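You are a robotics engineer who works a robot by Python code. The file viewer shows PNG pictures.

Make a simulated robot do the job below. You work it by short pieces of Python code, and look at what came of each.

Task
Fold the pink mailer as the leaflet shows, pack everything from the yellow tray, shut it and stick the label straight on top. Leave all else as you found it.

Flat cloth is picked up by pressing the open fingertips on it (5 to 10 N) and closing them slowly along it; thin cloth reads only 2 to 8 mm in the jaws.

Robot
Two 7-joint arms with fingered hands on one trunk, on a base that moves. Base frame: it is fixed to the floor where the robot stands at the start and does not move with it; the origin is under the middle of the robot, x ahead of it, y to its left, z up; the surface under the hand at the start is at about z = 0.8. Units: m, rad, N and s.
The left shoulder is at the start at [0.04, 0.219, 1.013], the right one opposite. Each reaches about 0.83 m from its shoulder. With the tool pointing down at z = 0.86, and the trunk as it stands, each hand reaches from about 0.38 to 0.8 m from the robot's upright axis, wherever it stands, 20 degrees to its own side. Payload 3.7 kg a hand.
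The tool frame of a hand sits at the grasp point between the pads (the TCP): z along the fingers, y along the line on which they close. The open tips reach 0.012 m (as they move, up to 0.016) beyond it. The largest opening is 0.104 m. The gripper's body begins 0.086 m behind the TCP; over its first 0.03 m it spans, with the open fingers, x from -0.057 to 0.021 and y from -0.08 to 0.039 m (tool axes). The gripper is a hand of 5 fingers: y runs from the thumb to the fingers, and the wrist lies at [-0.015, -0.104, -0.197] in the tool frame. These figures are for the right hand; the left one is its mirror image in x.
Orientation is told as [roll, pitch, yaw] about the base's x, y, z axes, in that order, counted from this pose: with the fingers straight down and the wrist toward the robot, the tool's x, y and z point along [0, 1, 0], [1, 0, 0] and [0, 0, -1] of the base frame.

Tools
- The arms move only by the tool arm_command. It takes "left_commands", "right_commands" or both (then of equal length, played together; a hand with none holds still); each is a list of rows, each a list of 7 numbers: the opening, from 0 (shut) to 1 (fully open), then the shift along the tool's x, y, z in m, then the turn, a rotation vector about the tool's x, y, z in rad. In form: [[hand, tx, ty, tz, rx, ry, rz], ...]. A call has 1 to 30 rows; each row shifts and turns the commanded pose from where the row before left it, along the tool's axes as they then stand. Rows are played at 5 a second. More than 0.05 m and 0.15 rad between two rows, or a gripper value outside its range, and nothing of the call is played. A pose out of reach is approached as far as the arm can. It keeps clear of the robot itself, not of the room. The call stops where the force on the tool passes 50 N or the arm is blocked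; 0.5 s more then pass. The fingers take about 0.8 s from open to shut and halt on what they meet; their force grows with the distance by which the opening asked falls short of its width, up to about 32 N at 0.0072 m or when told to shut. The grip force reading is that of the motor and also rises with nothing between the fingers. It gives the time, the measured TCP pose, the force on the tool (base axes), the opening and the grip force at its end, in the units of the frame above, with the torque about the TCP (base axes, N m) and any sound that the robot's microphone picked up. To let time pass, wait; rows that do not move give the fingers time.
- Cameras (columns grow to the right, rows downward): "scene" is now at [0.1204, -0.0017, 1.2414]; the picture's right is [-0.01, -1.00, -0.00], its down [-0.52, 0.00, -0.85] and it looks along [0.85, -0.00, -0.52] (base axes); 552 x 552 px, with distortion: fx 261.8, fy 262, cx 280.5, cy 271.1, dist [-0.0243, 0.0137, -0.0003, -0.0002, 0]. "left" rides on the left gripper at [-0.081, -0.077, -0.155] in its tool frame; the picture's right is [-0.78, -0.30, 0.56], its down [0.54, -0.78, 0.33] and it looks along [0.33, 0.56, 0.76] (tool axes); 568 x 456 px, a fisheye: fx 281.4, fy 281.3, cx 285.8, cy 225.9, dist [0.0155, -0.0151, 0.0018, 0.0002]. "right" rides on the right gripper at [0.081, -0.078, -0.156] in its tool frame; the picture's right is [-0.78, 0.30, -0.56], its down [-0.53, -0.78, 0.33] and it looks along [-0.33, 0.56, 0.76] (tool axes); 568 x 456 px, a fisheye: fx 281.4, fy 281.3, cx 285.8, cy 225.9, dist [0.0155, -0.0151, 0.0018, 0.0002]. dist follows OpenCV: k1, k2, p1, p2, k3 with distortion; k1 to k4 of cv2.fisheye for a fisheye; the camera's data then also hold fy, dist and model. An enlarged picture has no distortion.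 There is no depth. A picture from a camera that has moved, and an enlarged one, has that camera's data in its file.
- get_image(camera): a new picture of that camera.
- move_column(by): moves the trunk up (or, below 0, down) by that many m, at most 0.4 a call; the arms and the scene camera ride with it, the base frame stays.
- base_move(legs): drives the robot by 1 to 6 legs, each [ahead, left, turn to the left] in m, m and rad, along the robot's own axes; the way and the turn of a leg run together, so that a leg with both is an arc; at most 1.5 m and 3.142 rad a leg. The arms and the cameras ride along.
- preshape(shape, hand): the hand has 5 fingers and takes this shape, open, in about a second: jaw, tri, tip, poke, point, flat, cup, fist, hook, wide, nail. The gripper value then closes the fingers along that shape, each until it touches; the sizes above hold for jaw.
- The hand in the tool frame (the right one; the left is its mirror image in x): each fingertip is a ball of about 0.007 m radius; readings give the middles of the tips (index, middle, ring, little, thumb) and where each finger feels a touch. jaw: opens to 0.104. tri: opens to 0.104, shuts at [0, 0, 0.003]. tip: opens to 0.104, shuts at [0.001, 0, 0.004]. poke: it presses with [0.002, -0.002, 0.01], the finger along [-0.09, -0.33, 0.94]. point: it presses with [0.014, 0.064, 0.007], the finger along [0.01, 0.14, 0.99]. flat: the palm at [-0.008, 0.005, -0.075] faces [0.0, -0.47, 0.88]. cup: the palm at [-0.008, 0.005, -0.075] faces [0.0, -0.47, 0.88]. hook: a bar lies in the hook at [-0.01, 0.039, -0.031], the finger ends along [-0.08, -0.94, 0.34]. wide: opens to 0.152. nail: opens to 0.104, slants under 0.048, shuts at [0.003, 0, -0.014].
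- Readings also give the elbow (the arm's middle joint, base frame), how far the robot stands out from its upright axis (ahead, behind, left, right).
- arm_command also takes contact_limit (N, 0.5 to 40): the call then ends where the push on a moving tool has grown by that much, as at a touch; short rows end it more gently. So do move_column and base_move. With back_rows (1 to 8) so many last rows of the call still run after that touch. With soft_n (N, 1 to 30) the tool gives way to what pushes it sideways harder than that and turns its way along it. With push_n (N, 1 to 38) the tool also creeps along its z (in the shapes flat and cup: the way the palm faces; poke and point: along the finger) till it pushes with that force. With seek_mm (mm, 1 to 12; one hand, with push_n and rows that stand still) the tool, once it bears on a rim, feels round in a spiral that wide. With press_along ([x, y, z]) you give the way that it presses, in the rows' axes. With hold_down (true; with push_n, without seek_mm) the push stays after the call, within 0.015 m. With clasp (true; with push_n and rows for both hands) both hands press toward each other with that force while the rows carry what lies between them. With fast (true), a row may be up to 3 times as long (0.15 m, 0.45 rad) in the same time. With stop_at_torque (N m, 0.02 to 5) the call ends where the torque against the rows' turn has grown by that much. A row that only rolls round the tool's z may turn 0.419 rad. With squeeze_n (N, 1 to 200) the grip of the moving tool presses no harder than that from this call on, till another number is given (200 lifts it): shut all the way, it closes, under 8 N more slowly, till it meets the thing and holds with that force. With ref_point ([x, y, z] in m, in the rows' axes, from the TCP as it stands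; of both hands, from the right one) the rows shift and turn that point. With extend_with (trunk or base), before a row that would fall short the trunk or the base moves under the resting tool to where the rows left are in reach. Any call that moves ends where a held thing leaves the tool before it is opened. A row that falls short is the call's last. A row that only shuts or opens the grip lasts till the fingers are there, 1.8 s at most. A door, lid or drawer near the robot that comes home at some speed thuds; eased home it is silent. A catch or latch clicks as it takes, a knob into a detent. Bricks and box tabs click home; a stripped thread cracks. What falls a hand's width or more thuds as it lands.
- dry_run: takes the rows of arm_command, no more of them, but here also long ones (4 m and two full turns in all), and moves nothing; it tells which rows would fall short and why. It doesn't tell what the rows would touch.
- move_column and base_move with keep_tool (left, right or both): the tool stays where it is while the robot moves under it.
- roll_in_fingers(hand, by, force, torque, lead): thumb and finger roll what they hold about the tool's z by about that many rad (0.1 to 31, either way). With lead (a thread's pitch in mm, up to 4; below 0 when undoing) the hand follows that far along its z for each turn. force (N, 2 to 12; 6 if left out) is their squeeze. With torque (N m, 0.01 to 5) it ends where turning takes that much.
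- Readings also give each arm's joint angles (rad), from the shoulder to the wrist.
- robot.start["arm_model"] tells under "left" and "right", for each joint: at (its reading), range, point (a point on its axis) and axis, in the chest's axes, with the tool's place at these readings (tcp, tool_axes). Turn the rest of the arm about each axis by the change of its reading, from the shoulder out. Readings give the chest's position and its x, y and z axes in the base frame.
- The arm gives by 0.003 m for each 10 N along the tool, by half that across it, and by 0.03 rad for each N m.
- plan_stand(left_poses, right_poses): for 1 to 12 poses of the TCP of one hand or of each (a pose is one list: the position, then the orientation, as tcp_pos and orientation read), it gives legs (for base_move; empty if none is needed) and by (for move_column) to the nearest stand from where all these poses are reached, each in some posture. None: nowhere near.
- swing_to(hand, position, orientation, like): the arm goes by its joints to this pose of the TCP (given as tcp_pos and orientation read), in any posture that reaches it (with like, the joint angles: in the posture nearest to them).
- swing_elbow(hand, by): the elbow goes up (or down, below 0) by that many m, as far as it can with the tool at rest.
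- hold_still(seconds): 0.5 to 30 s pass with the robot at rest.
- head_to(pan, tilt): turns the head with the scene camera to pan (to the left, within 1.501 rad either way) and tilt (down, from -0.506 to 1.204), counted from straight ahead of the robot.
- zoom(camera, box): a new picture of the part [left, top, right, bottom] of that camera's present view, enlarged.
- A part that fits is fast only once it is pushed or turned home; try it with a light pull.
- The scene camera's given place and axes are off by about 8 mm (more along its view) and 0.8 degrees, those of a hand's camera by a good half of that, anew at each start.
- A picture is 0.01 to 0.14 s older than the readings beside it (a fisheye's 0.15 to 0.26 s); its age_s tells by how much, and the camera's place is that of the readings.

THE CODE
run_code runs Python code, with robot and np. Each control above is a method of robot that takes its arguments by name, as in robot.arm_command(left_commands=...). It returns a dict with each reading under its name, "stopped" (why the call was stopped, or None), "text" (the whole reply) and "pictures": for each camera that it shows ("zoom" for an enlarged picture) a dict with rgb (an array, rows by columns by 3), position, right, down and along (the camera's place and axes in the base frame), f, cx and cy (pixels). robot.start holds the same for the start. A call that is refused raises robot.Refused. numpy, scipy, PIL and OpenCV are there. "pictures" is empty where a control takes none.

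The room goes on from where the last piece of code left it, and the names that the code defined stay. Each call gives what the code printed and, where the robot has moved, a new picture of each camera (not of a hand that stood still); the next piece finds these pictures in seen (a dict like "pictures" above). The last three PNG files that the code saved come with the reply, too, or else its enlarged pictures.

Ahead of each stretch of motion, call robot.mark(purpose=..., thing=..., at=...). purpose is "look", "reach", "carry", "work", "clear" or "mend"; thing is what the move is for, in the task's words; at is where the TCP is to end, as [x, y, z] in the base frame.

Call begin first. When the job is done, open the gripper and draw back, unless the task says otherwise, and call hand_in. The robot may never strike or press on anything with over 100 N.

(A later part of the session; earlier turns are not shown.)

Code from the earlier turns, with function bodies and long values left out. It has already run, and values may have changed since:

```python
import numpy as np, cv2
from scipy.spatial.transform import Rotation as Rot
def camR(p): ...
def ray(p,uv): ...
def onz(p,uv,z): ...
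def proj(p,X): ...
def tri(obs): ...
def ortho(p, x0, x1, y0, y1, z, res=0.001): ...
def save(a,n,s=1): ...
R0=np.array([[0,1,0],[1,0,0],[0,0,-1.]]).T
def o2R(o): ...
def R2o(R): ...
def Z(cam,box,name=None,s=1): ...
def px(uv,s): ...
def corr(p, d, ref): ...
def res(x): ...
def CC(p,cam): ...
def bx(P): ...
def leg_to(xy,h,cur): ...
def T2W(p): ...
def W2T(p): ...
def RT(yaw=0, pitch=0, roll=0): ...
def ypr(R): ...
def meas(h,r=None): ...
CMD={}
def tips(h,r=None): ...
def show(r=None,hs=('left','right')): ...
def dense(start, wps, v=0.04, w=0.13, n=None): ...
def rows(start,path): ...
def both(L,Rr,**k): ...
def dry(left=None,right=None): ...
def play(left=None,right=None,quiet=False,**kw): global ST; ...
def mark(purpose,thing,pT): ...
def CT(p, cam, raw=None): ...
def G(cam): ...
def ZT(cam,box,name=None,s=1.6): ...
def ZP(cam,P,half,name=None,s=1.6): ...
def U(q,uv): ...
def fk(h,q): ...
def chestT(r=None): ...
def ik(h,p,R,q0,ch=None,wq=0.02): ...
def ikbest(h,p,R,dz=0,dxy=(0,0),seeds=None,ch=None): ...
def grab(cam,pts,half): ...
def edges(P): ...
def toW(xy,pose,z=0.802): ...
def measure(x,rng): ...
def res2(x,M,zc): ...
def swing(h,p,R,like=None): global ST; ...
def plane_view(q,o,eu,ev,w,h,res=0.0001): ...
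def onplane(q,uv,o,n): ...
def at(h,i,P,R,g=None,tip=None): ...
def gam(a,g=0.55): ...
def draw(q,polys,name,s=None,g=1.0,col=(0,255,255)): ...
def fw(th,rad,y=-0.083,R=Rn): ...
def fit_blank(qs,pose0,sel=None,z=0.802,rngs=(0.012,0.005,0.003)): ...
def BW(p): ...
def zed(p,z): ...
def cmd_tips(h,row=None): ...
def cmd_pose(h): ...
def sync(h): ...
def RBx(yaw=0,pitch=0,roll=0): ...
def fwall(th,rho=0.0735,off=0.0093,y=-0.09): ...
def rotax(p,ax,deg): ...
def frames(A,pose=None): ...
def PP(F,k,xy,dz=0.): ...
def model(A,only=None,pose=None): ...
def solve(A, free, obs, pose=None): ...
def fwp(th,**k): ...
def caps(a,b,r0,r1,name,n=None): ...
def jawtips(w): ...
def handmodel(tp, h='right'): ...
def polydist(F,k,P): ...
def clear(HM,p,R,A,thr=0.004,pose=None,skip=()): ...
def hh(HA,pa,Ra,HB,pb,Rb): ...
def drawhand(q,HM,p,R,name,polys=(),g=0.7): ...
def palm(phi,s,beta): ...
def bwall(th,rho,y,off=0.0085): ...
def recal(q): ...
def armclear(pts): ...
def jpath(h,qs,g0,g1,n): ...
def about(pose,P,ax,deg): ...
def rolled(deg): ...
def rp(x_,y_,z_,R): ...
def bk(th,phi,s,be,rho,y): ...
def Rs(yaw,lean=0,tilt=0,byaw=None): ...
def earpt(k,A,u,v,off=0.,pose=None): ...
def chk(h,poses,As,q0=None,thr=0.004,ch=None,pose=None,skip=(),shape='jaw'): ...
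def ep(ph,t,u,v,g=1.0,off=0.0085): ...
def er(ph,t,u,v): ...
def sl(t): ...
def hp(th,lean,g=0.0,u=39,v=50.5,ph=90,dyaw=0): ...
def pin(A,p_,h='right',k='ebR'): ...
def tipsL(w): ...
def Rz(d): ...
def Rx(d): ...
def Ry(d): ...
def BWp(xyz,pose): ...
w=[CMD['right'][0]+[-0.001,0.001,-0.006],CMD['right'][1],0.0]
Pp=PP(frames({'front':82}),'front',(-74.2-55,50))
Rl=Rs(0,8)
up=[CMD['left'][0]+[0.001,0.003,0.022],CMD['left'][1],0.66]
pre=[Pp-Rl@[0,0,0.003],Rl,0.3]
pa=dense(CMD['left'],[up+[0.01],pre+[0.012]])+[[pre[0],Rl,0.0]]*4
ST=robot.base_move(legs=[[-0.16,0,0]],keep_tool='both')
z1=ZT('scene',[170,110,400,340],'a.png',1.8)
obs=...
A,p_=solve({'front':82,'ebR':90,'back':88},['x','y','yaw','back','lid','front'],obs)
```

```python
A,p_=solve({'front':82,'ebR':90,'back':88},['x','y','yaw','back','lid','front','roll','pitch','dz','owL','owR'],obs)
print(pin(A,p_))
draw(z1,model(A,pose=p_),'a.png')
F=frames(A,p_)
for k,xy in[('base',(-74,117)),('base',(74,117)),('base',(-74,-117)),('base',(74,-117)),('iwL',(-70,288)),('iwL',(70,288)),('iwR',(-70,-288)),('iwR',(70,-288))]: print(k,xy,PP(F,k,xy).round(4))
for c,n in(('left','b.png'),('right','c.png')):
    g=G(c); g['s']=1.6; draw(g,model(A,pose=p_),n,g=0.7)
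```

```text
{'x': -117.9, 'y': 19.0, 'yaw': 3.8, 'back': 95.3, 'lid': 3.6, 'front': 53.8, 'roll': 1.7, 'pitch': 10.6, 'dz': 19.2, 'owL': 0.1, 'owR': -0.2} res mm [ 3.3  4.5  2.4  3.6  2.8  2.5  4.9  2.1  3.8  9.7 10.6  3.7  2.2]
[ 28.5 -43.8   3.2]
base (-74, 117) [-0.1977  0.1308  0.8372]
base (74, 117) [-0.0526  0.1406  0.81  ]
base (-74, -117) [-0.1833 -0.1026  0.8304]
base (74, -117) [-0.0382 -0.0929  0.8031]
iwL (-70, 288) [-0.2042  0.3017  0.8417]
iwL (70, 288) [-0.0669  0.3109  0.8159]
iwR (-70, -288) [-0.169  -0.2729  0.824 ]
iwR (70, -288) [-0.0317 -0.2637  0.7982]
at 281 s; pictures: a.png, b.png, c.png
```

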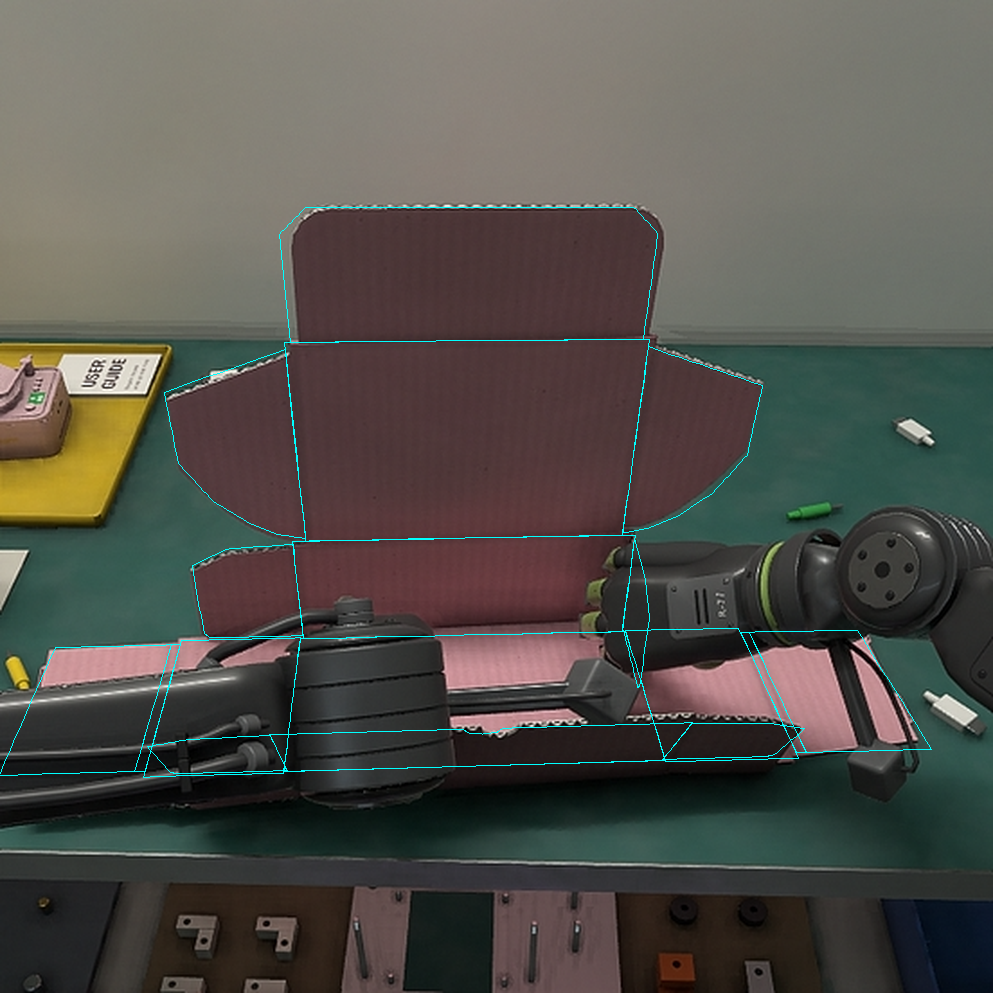

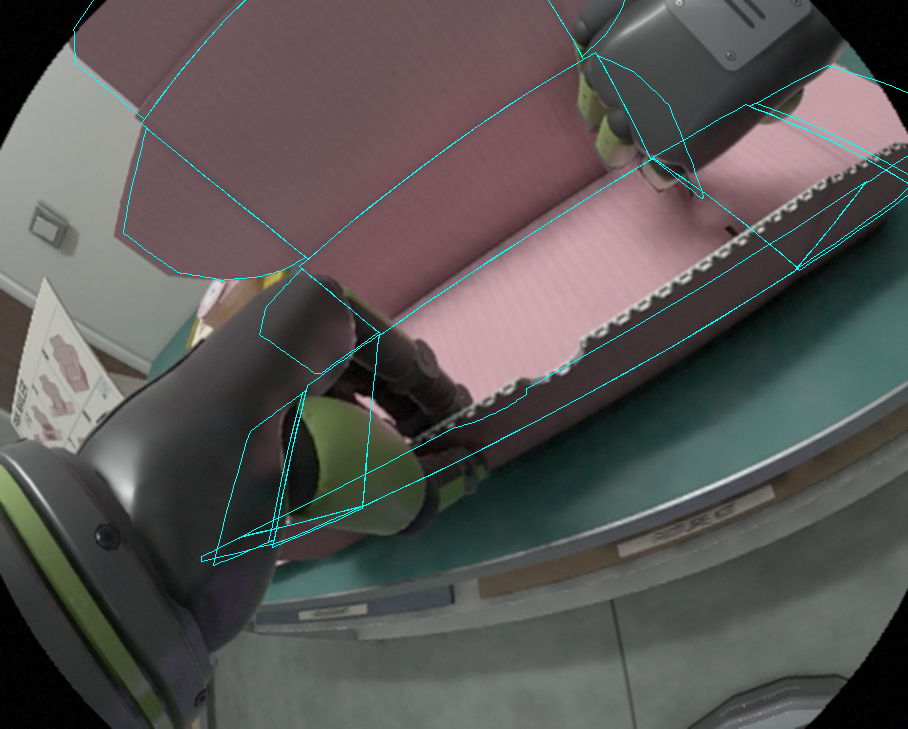

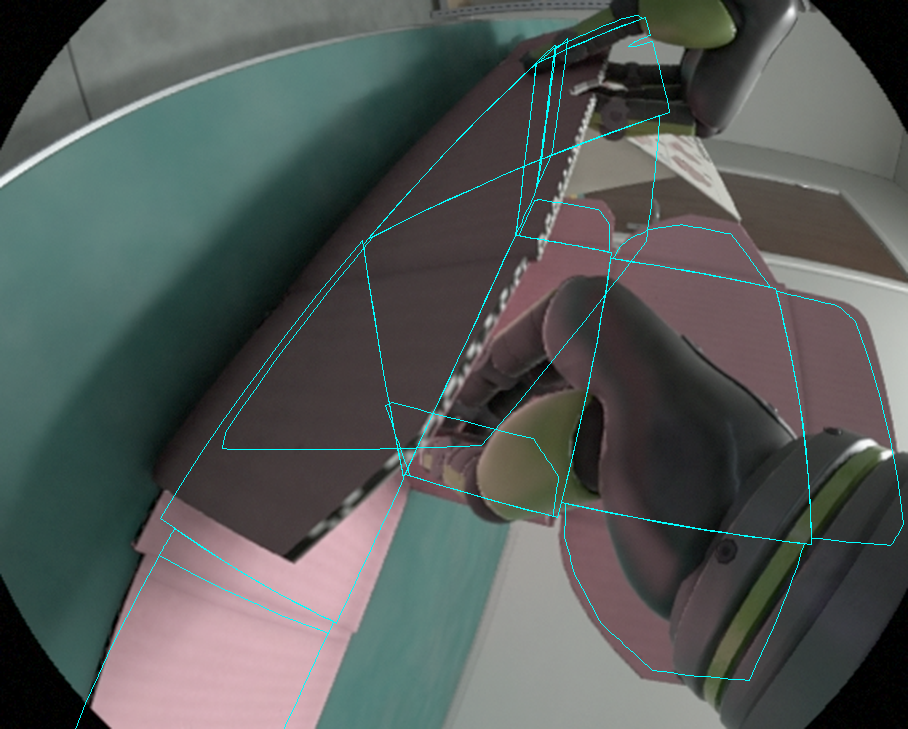

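```python
gr=G('right'); gr['s']=1.6; gl=G('left'); gl['s']=1.6
obs=[(z1,(764,382),'wR',(268.4,-180.5)),(z1,(167,398),'wL',(268.4,180.5)),(z1,(191,570),'ebL',(138.8,184.4)),(z1,(294,545),'back',(157,115.3)),(z1,(634,528),'back',(157,-115.3)),
(z1,(180,638),'owL',(75.4,201.5)),(z1,(50,650),'iwL',(69.9,288.6)),(z1,(917,739),'iwR',(-69.9,-288.6)),(z1,(794,762),'owR',(-75.4,-201.5)),(z1,(801,729),'efR',(-138.8,-184.4)),
(gr,(352,634),'owR',(75.4,-201.5)),(gr,(135,548),'owR',(-75.4,-201.5)),(gr,(92,707),'iwR',(-69.9,-288.6)),(gr,(293,560),'efR',(-138.8,-184.4)),(gl,(115,234),'wL',(268.4,180.5)),(gl,(728,229),'base',(-23.6,-111.5))]
A,p_=solve({'front':82,'ebR':90,'back':88},['x','y','yaw','back','lid','front','roll','pitch','dz','efR'],obs)
A,p_=solve({'front':82,'ebR':90,'back':88},['x','y','yaw','back','lid','front'],obs)
print(pin(A,p_))
draw(z1,model(A,pose=p_),'a.png'); draw(gl,model(A,pose=p_),'b.png',g=0.7); draw(gr,model(A,pose=p_),'c.png',g=0.7)
```

```text
{'x': -100.3, 'y': 14.2, 'yaw': 9.4, 'back': 90.4, 'lid': -5.0, 'front': 47.7, 'roll': 4.0, 'pitch': -4.5, 'dz': -1.5, 'efR': 25.2} res mm [ 2.1  3.4  1.5  2.   0.8  0.9  1.  10.   4.7  5.   4.9  1.  23.2  3.8
  2.5  6.8]
{'x': -100.4, 'y': 17.6, 'yaw': 5.2, 'back': 91.4, 'lid': -0.7, 'front': 65.7} res mm [ 8.4  7.6  2.8  1.3  3.3  5.6 10.2  3.   4.1  5.6  1.9  5.2 31.1  8.3
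 15.3  7.1]
[ 36.1 -62.1   4.7]
at 281 s; pictures: a.png, b.png, c.png
```

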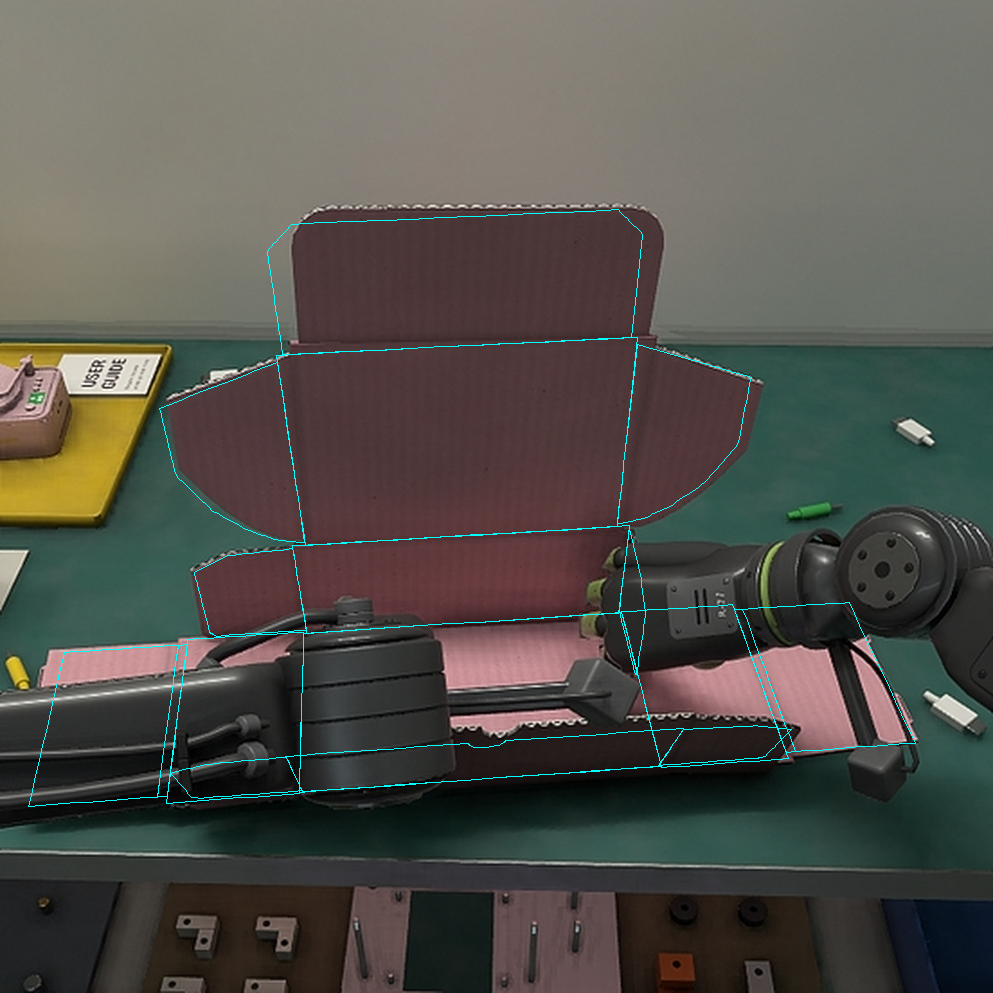

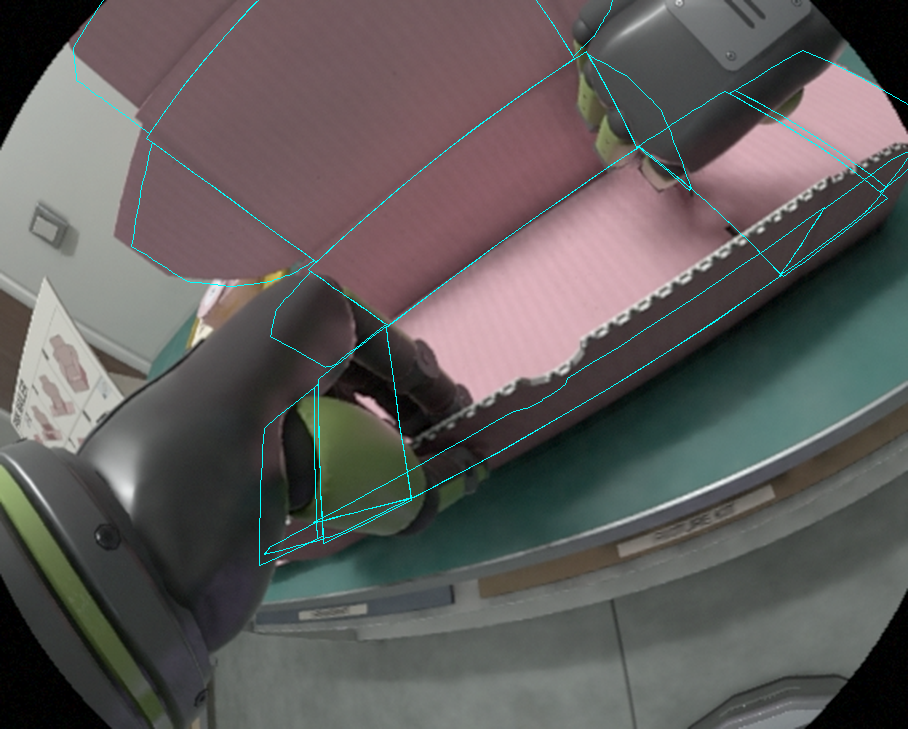

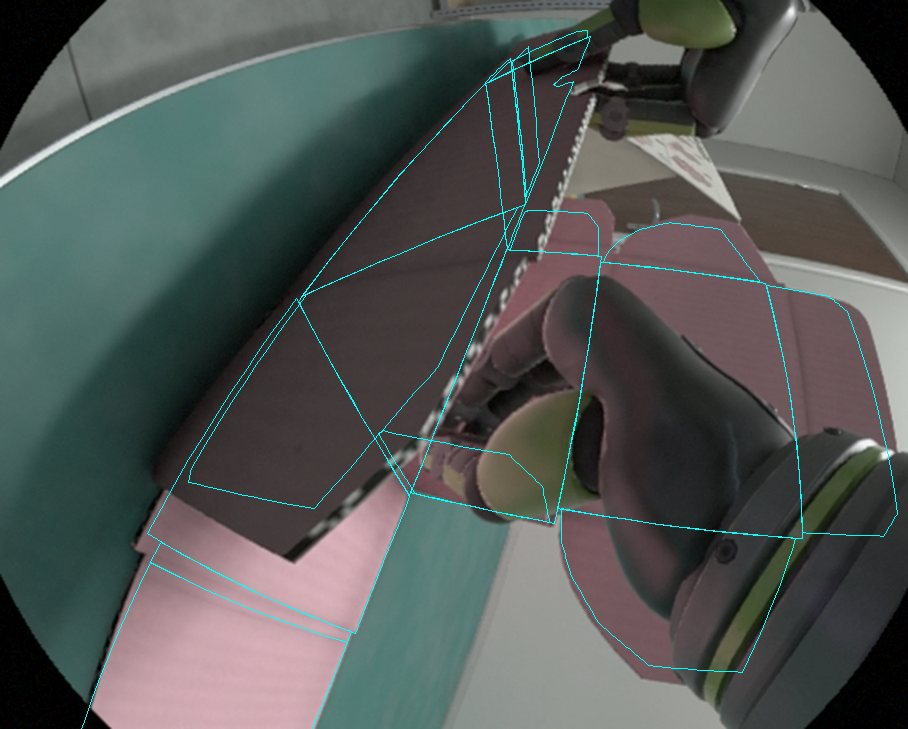

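```python
obs2=[o for i,o in enumerate(obs) if i!=12]+[(z1,(485,737),'front',(-146,0)),(gl,(553,380),'front',(-146,0))]
A,p_=solve({'front':82,'ebR':90,'back':88},['x','y','yaw','back','lid','front','roll','pitch','dz','owR','owL'],obs2)
print(pin(A,p_))
F=frames(A,p_)
for k,xy in[('base',(-74,117)),('base',(74,117)),('base',(-74,-117)),('base',(74,-117)),('iwL',(-70,288)),('iwL',(70,288)),('iwR',(-70,-288)),('iwR',(70,-288))]: print(k,xy,PP(F,k,xy).round(4))
draw(z1,model(A,pose=p_),'a.png'); draw(gl,model(A,pose=p_),'b.png',g=0.7); draw(gr,model(A,pose=p_),'c.png',g=0.7)
```

```text
{'x': -109.7, 'y': 16.2, 'yaw': 6.7, 'back': 90.3, 'lid': -0.5, 'front': 72.4, 'roll': 2.7, 'pitch': 0.2, 'dz': 5.4, 'owR': 4.0, 'owL': 0.3} res mm [1.  0.6 0.9 1.  1.7 0.3 1.4 2.8 0.4 2.  2.9 2.6 2.6 1.4 1.9 7.  0.3]
[ 34.8 -56.3   6.3]
base (-74, 117) [-0.1967  0.1237  0.8121]
base (74, 117) [-0.0497  0.1408  0.8117]
base (-74, -117) [-0.1697 -0.1085  0.8011]
base (74, -117) [-0.0227 -0.0913  0.8006]
iwL (-70, 288) [-0.2125  0.2937  0.8211]
iwL (70, 288) [-0.0735  0.31    0.8207]
iwR (-70, -288) [-0.1458 -0.2778  0.8049]
iwR (70, -288) [-0.0068 -0.2616  0.8045]
at 281 s; pictures: a.png, b.png, c.png
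```

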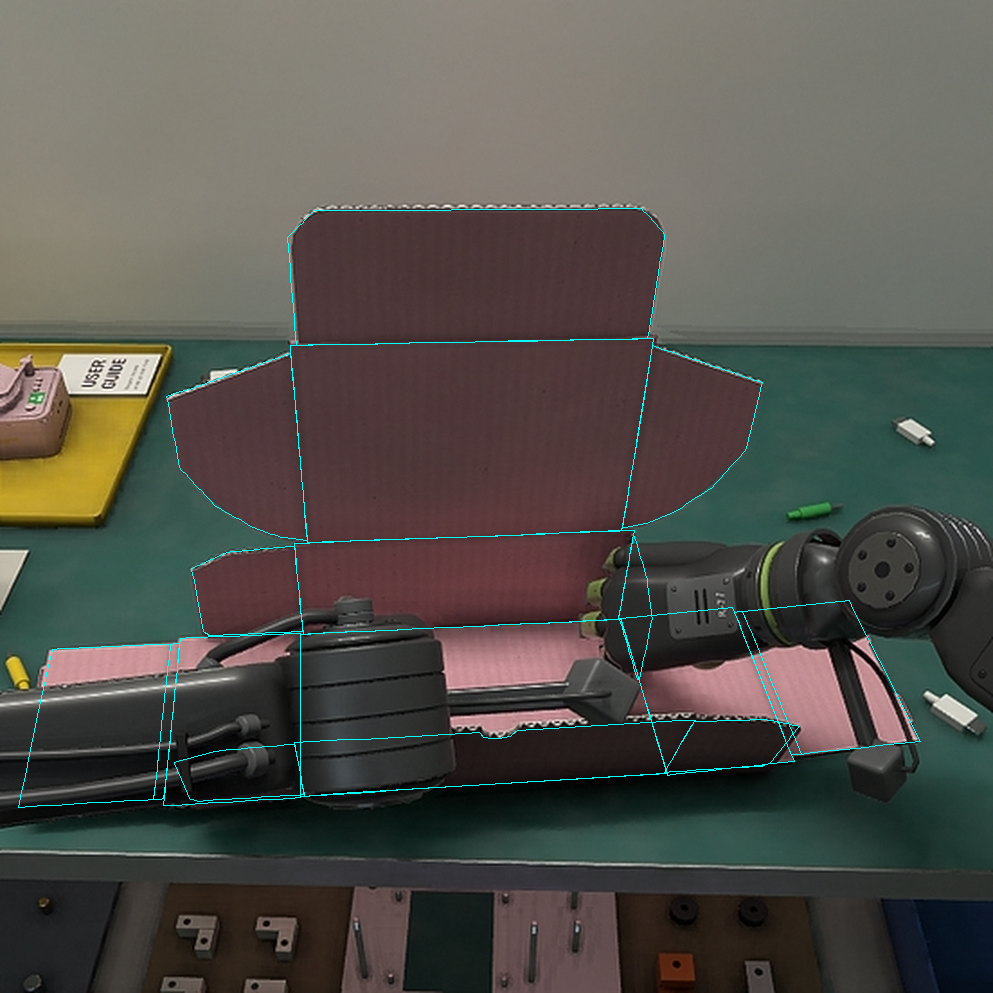

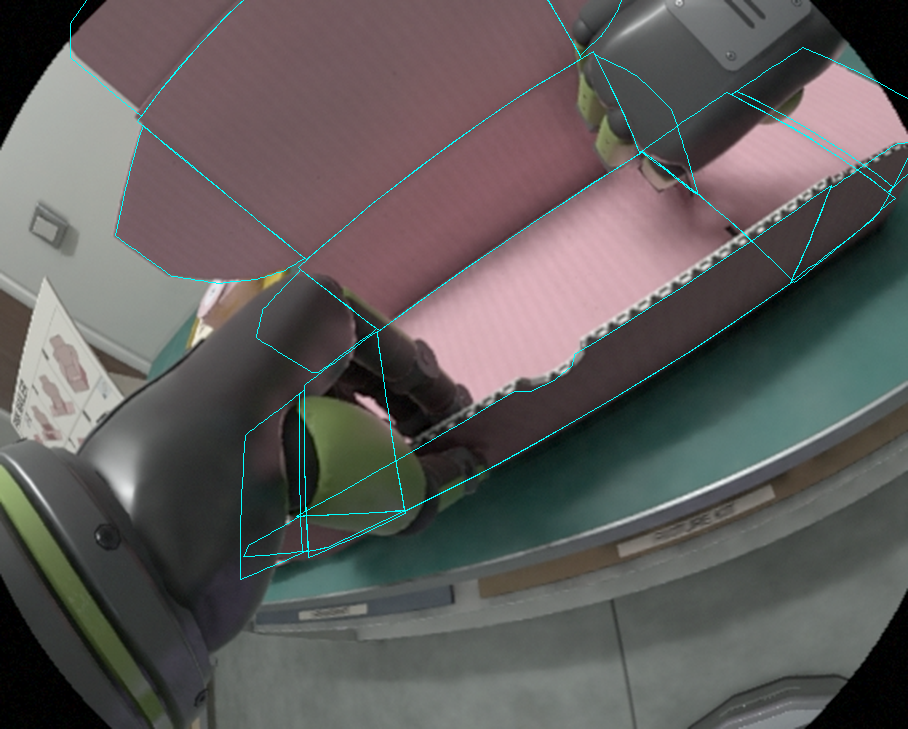

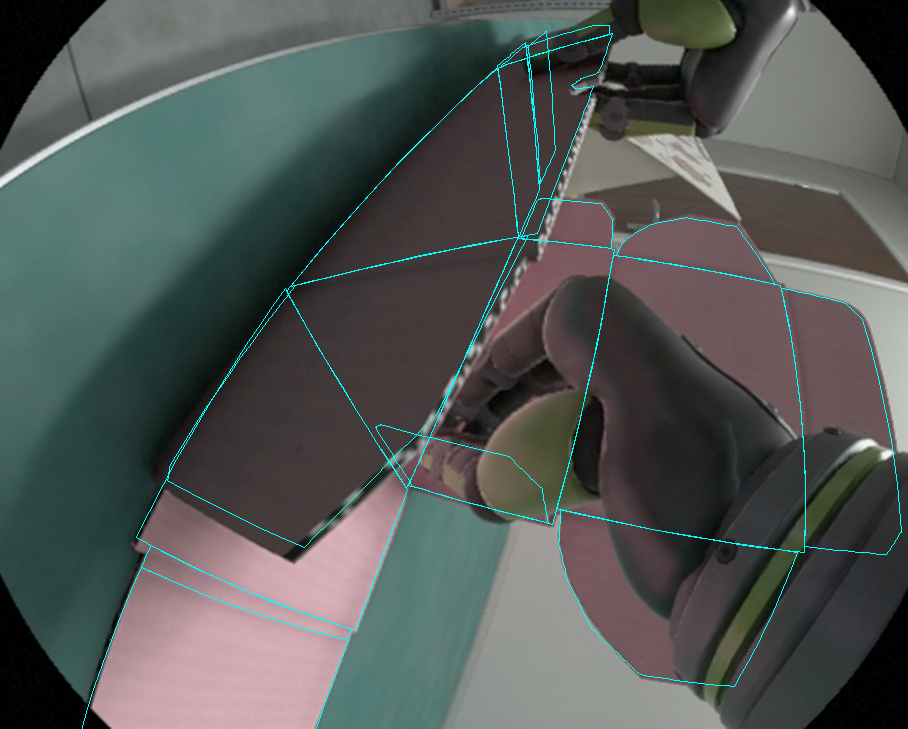

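```python
BL=p_.copy(); A0=dict(A)
BL2=np.array([-0.185,0.016,np.radians(-1.5)])
def M4(p,R): M=np.eye(4); M[:3,:3]=R; M[:3,3]=p; return M
def carry(pose,F0,F1):
    M=F1@np.linalg.inv(F0)@M4(pose[0],pose[1]); return [M[:3,3],Rot.from_matrix(M[:3,:3]).as_matrix(),pose[2]]
F0=frames(A0,BL); A1={'front':79,'back':89.5,'ebR':90}; F1=frames(A1,BL2)
print('left pinch on wall',((meas('left')[0]-F0['front'][:3,3])@F0['front'][:3,:3]*1000).round(1))
wl=carry(CMD['left'],F0['front'],F1['front']); wr=carry(CMD['right'],F0['ebR'],F1['ebR'])
print(wl[0],ypr(wl[1]),wr[0],ypr(wr[1]))
wr[0]=wr[0]+[0,0,-0.001]
pl,pr=both([wl],[wr],v=0.01); print(len(pl),dry(pl,pr))
mark('carry','pink mailer to the bench edge',wl[0])
r=play(pl,pr)
z1=ZT('scene',[150,130,420,400],'a.png',1.8)
```

```text
left pinch on wall [-124.9   52.2    4.7]
[-0.2630498   0.0706369   0.85123885] [-1.1 -1.6 -2.6] [-0.17255615 -0.09399116  0.83842127] [ 89.5   2.6 -42.8]
10 every row is in reach
left fingertips at the last pose, as now bent (base frame): [[0.416, 0.036, 0.847], [0.423, 0.053, 0.847], [0.428, 0.069, 0.85], [0.432, 0.084, 0.861], [0.407, 0.047, 0.848]]
right fingertips at the last pose, as now bent (base frame): [[0.448, -0.135, 0.831], [0.459, -0.139, 0.842], [0.468, -0.143, 0.856], [0.469, -0.144, 0.875], [0.446, -0.147, 0.836]]
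t 283.6 stopped None
left pos [-263.4   70.4  851.4] ypr [-1.2 -1.7 -2.6] F [ 1.  -1.7 -0.1] Tq [ 0.03 -0.05 -0.21] w 0.0 ff 22.2 elb [-434.  384. 1052.] q [1.203, 0.572, -1.52, 2.016, 0.559, -1.435, 1.477]
right pos [-172.7  -91.6  838.7] ypr [ 89.6   2.3 -43.1] F [2.2 1.  3.3] Tq [-0.09 -0.09  0.1 ] w 0.0 ff 27.9 elb [-496. -406. 1009.] q [0.895, 0.738, -1.157, 1.747, 0.96, -0.668, -0.88]
  | left_touch: [[-0.0085, 0.0001, 0.0044], [0.0109, -0.0002, 0.0045], [0.0269, -0.0004, 0.0], [0.0416, -0.0023, -0.0114], [-0.0011, -0.0029, 0.0024]]
  | right_touch: [[0.0063, 0.0012, 0.0027], [-0.011, -0.0014, 0.0027], [-0.0269, -0.0027, 0.0], [-0.0431, -0.004, -0.0126], [-0.0002, -0.0034, 0.0013]]
  | left joints allow a turn about the tool's z of: [4.014, -1.745]
  | right joints allow a turn about the tool's z of: [1.571, -3.665]
at 284 s; pictures: scene, right, left, a.png
```

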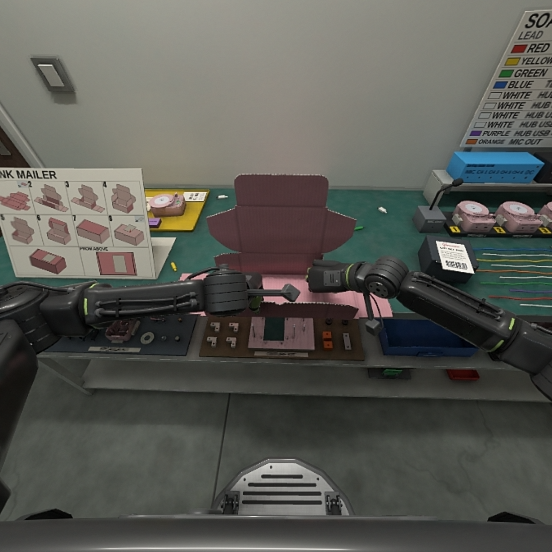

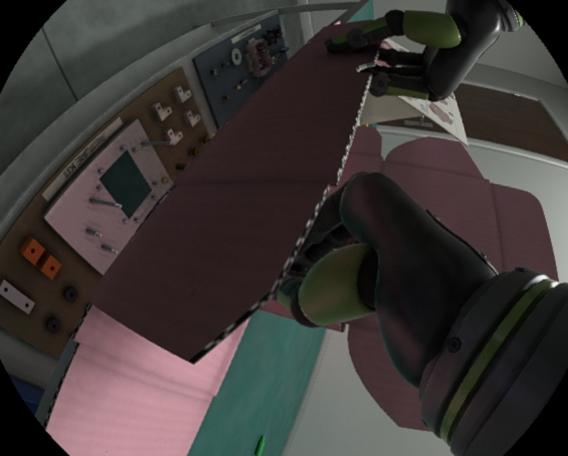

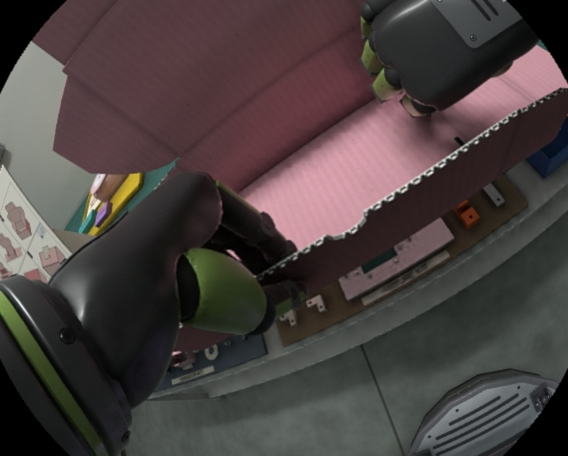

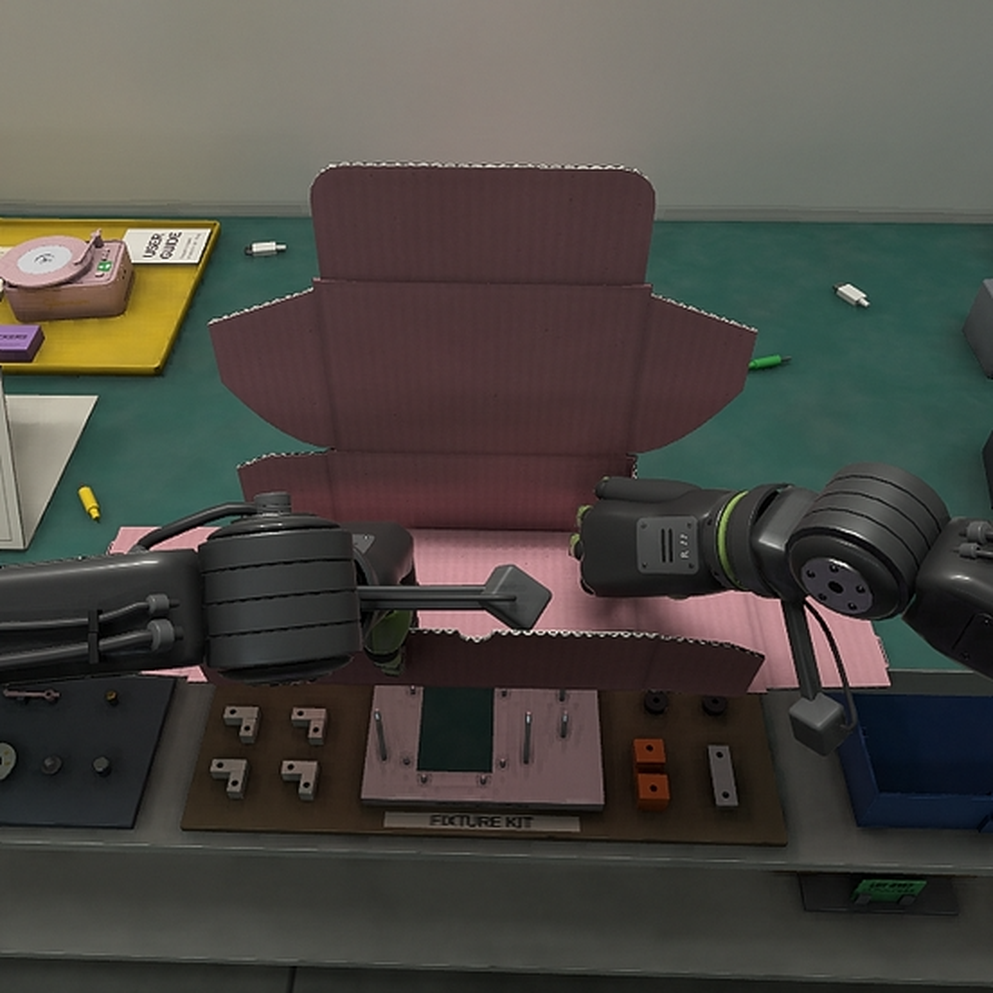

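```python
gr=CT(seen['right'],'right',seen['right']); gr['s']=1; gl=CT(seen['left'],'left',seen['left']); gl['s']=1
obs=[(z1,(757,331),'wR',(268.4,-180.5)),(z1,(208,324),'wL',(268.4,180.5)),(z1,(238,467),'ebL',(138.8,184.4)),(z1,(325,450),'back',(157,115.3)),(z1,(636,453),'back',(157,-115.3)),
(z1,(122,527),'iwL',(69.9,288.6)),(z1,(890,685),'iwR',(-69.9,-288.6)),(z1,(765,692),'owR',(-75.4,-201.5)),(z1,(764,659),'efR',(-138.8,-184.4)),(z1,(476,638),'front',(-146,0)),
(gr,(215,396),'owR',(75.4,-201.5)),(gr,(76,340),'owR',(-75.4,-201.5)),(gr,(194,362),'efR',(-138.8,-184.4)),(gl,(55,149),'wL',(268.4,180.5)),(gl,(457,138),'base',(-23.6,-111.5)),(gl,(347,236),'front',(-146,0))]
BL=BL2.copy()
A,p_=solve({'front':80,'ebR':90,'back':90},['x','y','yaw','back','lid','front','roll','dz','owR','efR'],obs)
print(pin(A,p_))
draw(z1,model(A,pose=p_),'a.png')
```

```text
{'x': -185.5, 'y': 14.5, 'yaw': -1.2, 'back': 88.4, 'lid': 1.6, 'front': 80.6, 'roll': 0.2, 'dz': 0.4, 'owR': 0.8, 'efR': -4.4} res mm [0.7 0.3 0.5 0.9 0.9 1.2 1.9 1.4 1.2 1.1 2.  1.4 1.7 1.1 3.  2.5]
[ 33.9 -58.3   9.6]
at 284 s; pictures: a.png
```

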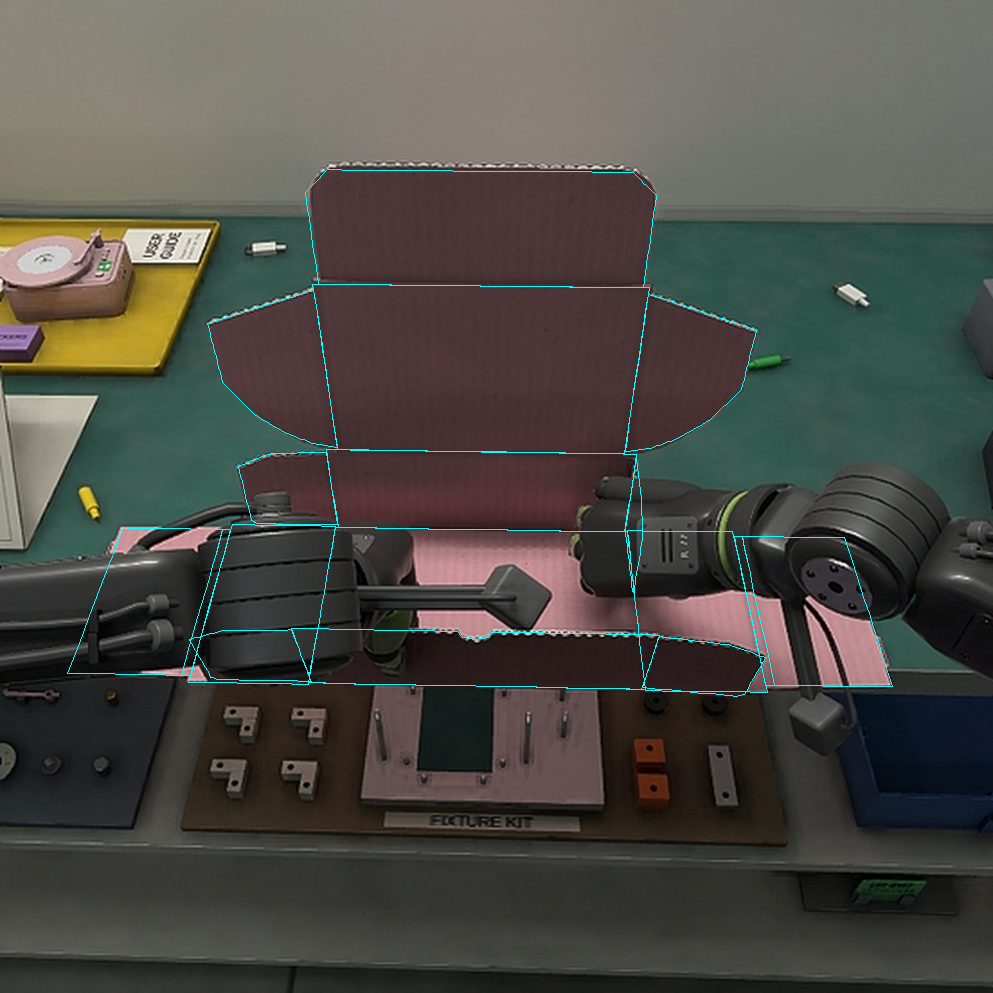

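```python
BL=p_.copy()
WL=0.152  # wide shape: full opening
def Lg(w): return w/WL
def chkL(poses,As,q0=None,thr=0.004,skip=(),WL=WL,other=True):
    q=np.array(ST['left_joint angles'] if q0 is None else q0); HO=handmodel(np.array(ST['right_fingertips']),'right')
    for w,A in zip(poses,As if isinstance(As,list) else [As]*len(poses)):
        for _ in range(3): q,e,pts=ik('left',w[0],w[1],q)
        HM=handmodel(jawtips(WL*w[2]+0.001),'left')
        print(np.round(w[0]*1000),'q',q.round(2),'e%.0f'%(e*1000),'elb',(pts[3]*1000).round(),[c for c in clear(HM,w[0],w[1],A,thr,None,skip)],armclear(pts),hh(HM,w[0],w[1],HO,*meas('right')) if other else '')
    return q
AB={'front':81,'back':89,'ebR':97}
def fe(ph,yaw,lean,w,u=52,v=48,fr=81):
    A=dict(AB,efL=ph,front=fr); R=Rs(yaw,lean); tp=tipsL(w)[4]
    if w<=0.002: P=earpt('efL',A,u,v)-R@[0,0,0.003]
    else: P=earpt('efL',A,u,v,0.009)-R@tp
    return [P,R,Lg(w) if w>0.002 else 0.0],A
slide=[earpt('efL',AB,52,48)-Rs(0,8)@[0,0,0.003],Rs(0,8),Lg(0.022)]
K=[fe(0,0,8,0),fe(30,-30,9,0),fe(60,-58,11,0),fe(90,-82,14,0),fe(112,-88,14,0.03,v=50),fe(135,-90,12,0.045,v=52),fe(156,-90,10,0.045,v=52)]
chkL([slide]+[k[0] for k in K],[AB]+[k[1] for k in K],thr=0.006)
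```

```text
[-265.  179.  855.] q [ 1.18  0.91 -1.55  2.17  0.43 -1.28  1.42] e0 elb [-498.  470. 1073.] [] [] cam-palm 207
[-265.  179.  855.] q [ 1.18  0.91 -1.55  2.17  0.43 -1.28  1.42] e0 elb [-498.  470. 1073.] ['efL:middle3 -1(-125,174,7)'] [] cam-palm 207
[-241.  173.  859.] q [ 1.31  0.98 -1.64  2.03  0.7  -0.8   0.81] e0 elb [-505.  484. 1101.] ['efL:index3 -1(-126,157,8)'] [] index1-middle1 188
[-224.  155.  862.] q [ 1.36  0.92 -1.64  1.83  1.28 -0.62 -0.1 ] e0 elb [-488.  471. 1108.] ['efL:middle3 -1(-126,175,7)'] [] index1-middle1 162
[-219.  131.  863.] q [ 1.32  0.81 -1.54  1.67  1.65 -0.77 -0.79] e0 elb [-465.  447. 1096.] ['efL:middle3 -3(-126,175,6)'] [] middle1-middle1 131
[-217.   97.  863.] q [ 1.33  0.7  -1.54  1.61  1.67 -0.81 -0.85] e0 elb [-444.  421. 1094.] ['efL:thumb3 0(-126,165,-9)'] [] middle1-middle1 86
[-225.   70.  862.] q [ 1.34  0.63 -1.55  1.59  1.68 -0.84 -0.82] e0 elb [-430.  402. 1093.] ['efL:thumb3 0(-126,167,-9)'] [] middle1-middle1 55
[-238.   57.  859.] q [ 1.34  0.61 -1.56  1.61  1.67 -0.85 -0.76] e0 elb [-427.  397. 1092.] ['efL:thumb3 0(-126,167,-9)'] [] middle1-middle1 44
at 284 s; pictures: none, as the robot has not moved
```

```python
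mark('reach','left front ear of the pink mailer',slide[0])
o=[CMD['left'][0]+[0,0.002,0.001],CMD['left'][1],Lg(0.022)]
pl=[o,o]+dense(o,[slide],v=0.025)
pr=dense(CMD['right'],[[CMD['right'][0]+[0,0,-0.004],CMD['right'][1],0.0]],n=len(pl))
r=play(pl,pr,quiet=True); print(r['stopped'])
mark('work','left front ear of the pink mailer',K[-1][0][0])
pa=[K[0][0]]*3+dense(K[0][0],[k[0] for k in K[1:4]],v=0.012,w=0.12)
r=play(left=pa,squeeze_n=16); show(hs=['right'])
z1=ZT('scene',[150,130,420,400],'a.png',1.8)
```

```text
None
t 289.5 stopped None
left pos [-220.8  131.2  863.5] ypr [-83.6  -1.8  13.9] F [-0.6  2.7  1. ] Tq [ 0.03  0.03 -0.08] w 0.0003 ff 16.0 elb [-459.  446. 1130.] q [1.504, 0.806, -1.775, 1.684, 1.787, -0.649, -0.82]
  | left_touch: [[-0.006, 0.0005, 0.0043], [0.0119, 0.0015, 0.0041], [0.022, 0.0007, -0.0012], -, [0.0, -0.0033, 0.0036]]
  | right_touch: [[0.006, 0.0017, 0.0033], [-0.0109, -0.0011, 0.0025], [-0.0261, -0.0038, -0.0002], [-0.0418, -0.005, -0.0129], [0.0003, -0.0025, 0.002]]
  | left joints allow a turn about the tool's z of: [2.618, -0.175]
t 289.5 stopped None
right pos [-173.4  -91.   836.7] ypr [ 89.6   2.3 -43.1] F [-0.6 -0.   4.9] Tq [-0.03 -0.14  0.02] w 0.0 ff 27.9 elb [-494. -406. 1002.] q [0.894, 0.738, -1.155, 1.749, 0.956, -0.668, -0.876]
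  | left_touch: [[-0.006, 0.0005, 0.0043], [0.0119, 0.0015, 0.0041], [0.022, 0.0007, -0.0012], -, [0.0, -0.0033, 0.0036]]
  | right_touch: [[0.006, 0.0017, 0.0033], [-0.0109, -0.0011, 0.0025], [-0.0261, -0.0038, -0.0002], [-0.0418, -0.005, -0.0129], [0.0003, -0.0025, 0.002]]
  | left joints allow a turn about the tool's z of: [2.618, -0.175]
at 290 s; pictures: scene, left, a.png
```

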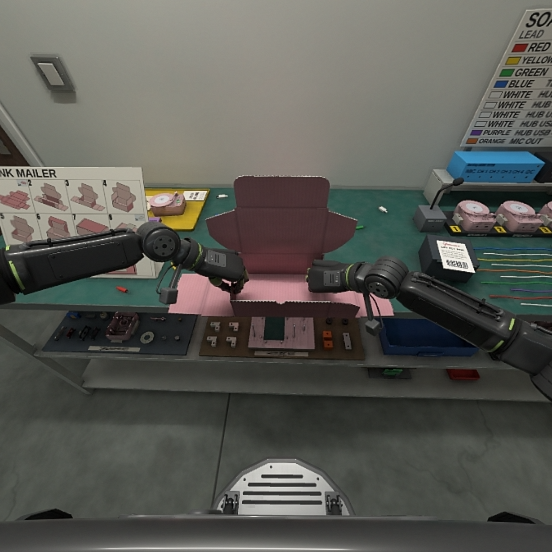

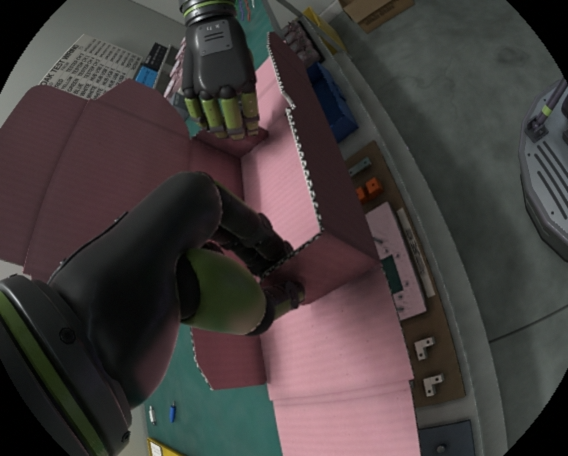

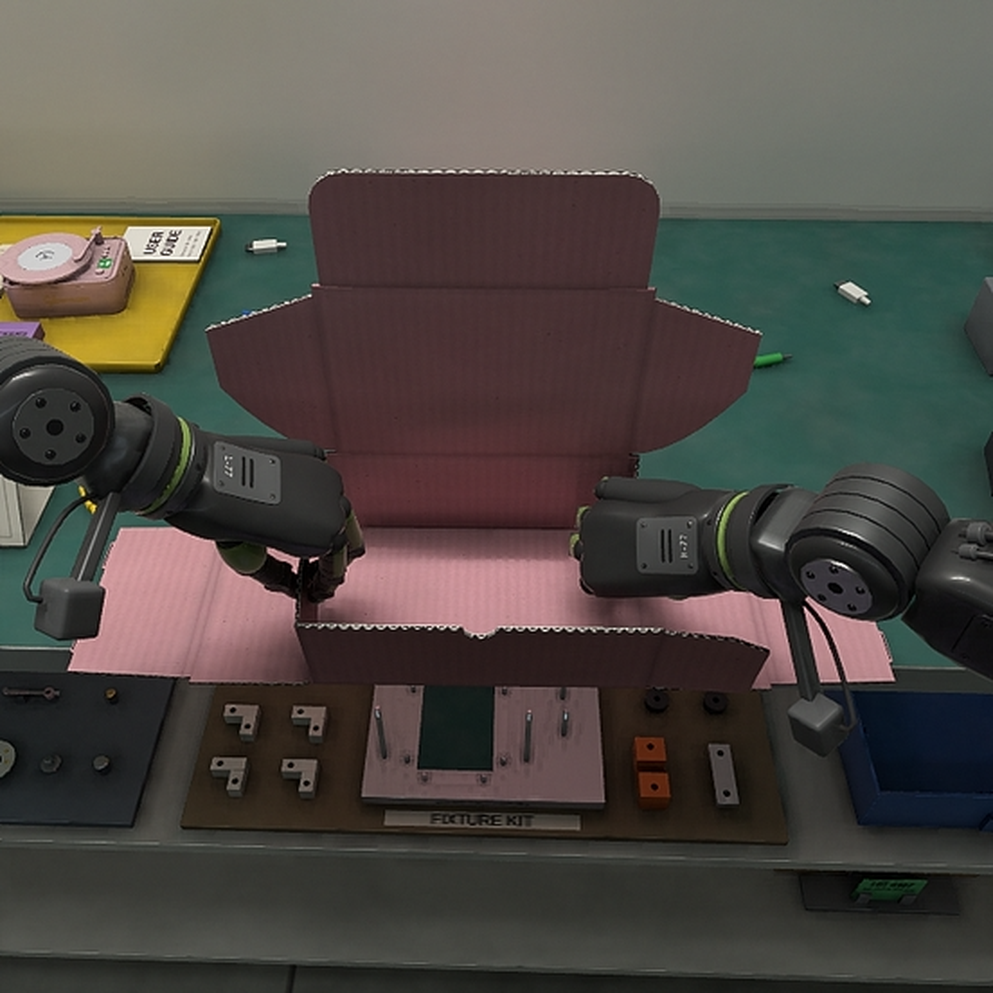

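```python
k0=fe(96,-84,14,0.016,v=49)
pa=[k0[0]]+dense(k0[0],[k[0] for k in K[4:]],v=0.012)
r=play(left=pa)
z2=ZT('left',[170,110,400,340],'a.png',1.6)
z1=ZT('scene',[190,230,330,330],'b.png',1.6)
```

```text
t 292.1 stopped None
left pos [-238.7   56.8  859.1] ypr [-91.    0.3   9.7] F [ 1.   0.3 -0.3] Tq [-0.02  0.   -0.02] w 0.0436 ff 0.0 elb [-422.  393. 1129.] q [1.501, 0.602, -1.772, 1.614, 1.812, -0.726, -0.789]
  | left_touch: [-, -, -, -, [-0.0056, -0.0263, 0.0038]]
  | right_touch: [[0.0059, 0.0022, 0.003], [-0.0082, -0.001, 0.004], [-0.0271, -0.0027, -0.0001], [-0.0414, -0.0041, -0.0131], [-0.0004, -0.0033, 0.0028]]
  | left joints allow a turn about the tool's z of: [2.443, -0.175]
at 292 s; pictures: scene, left, a.png, b.png
```

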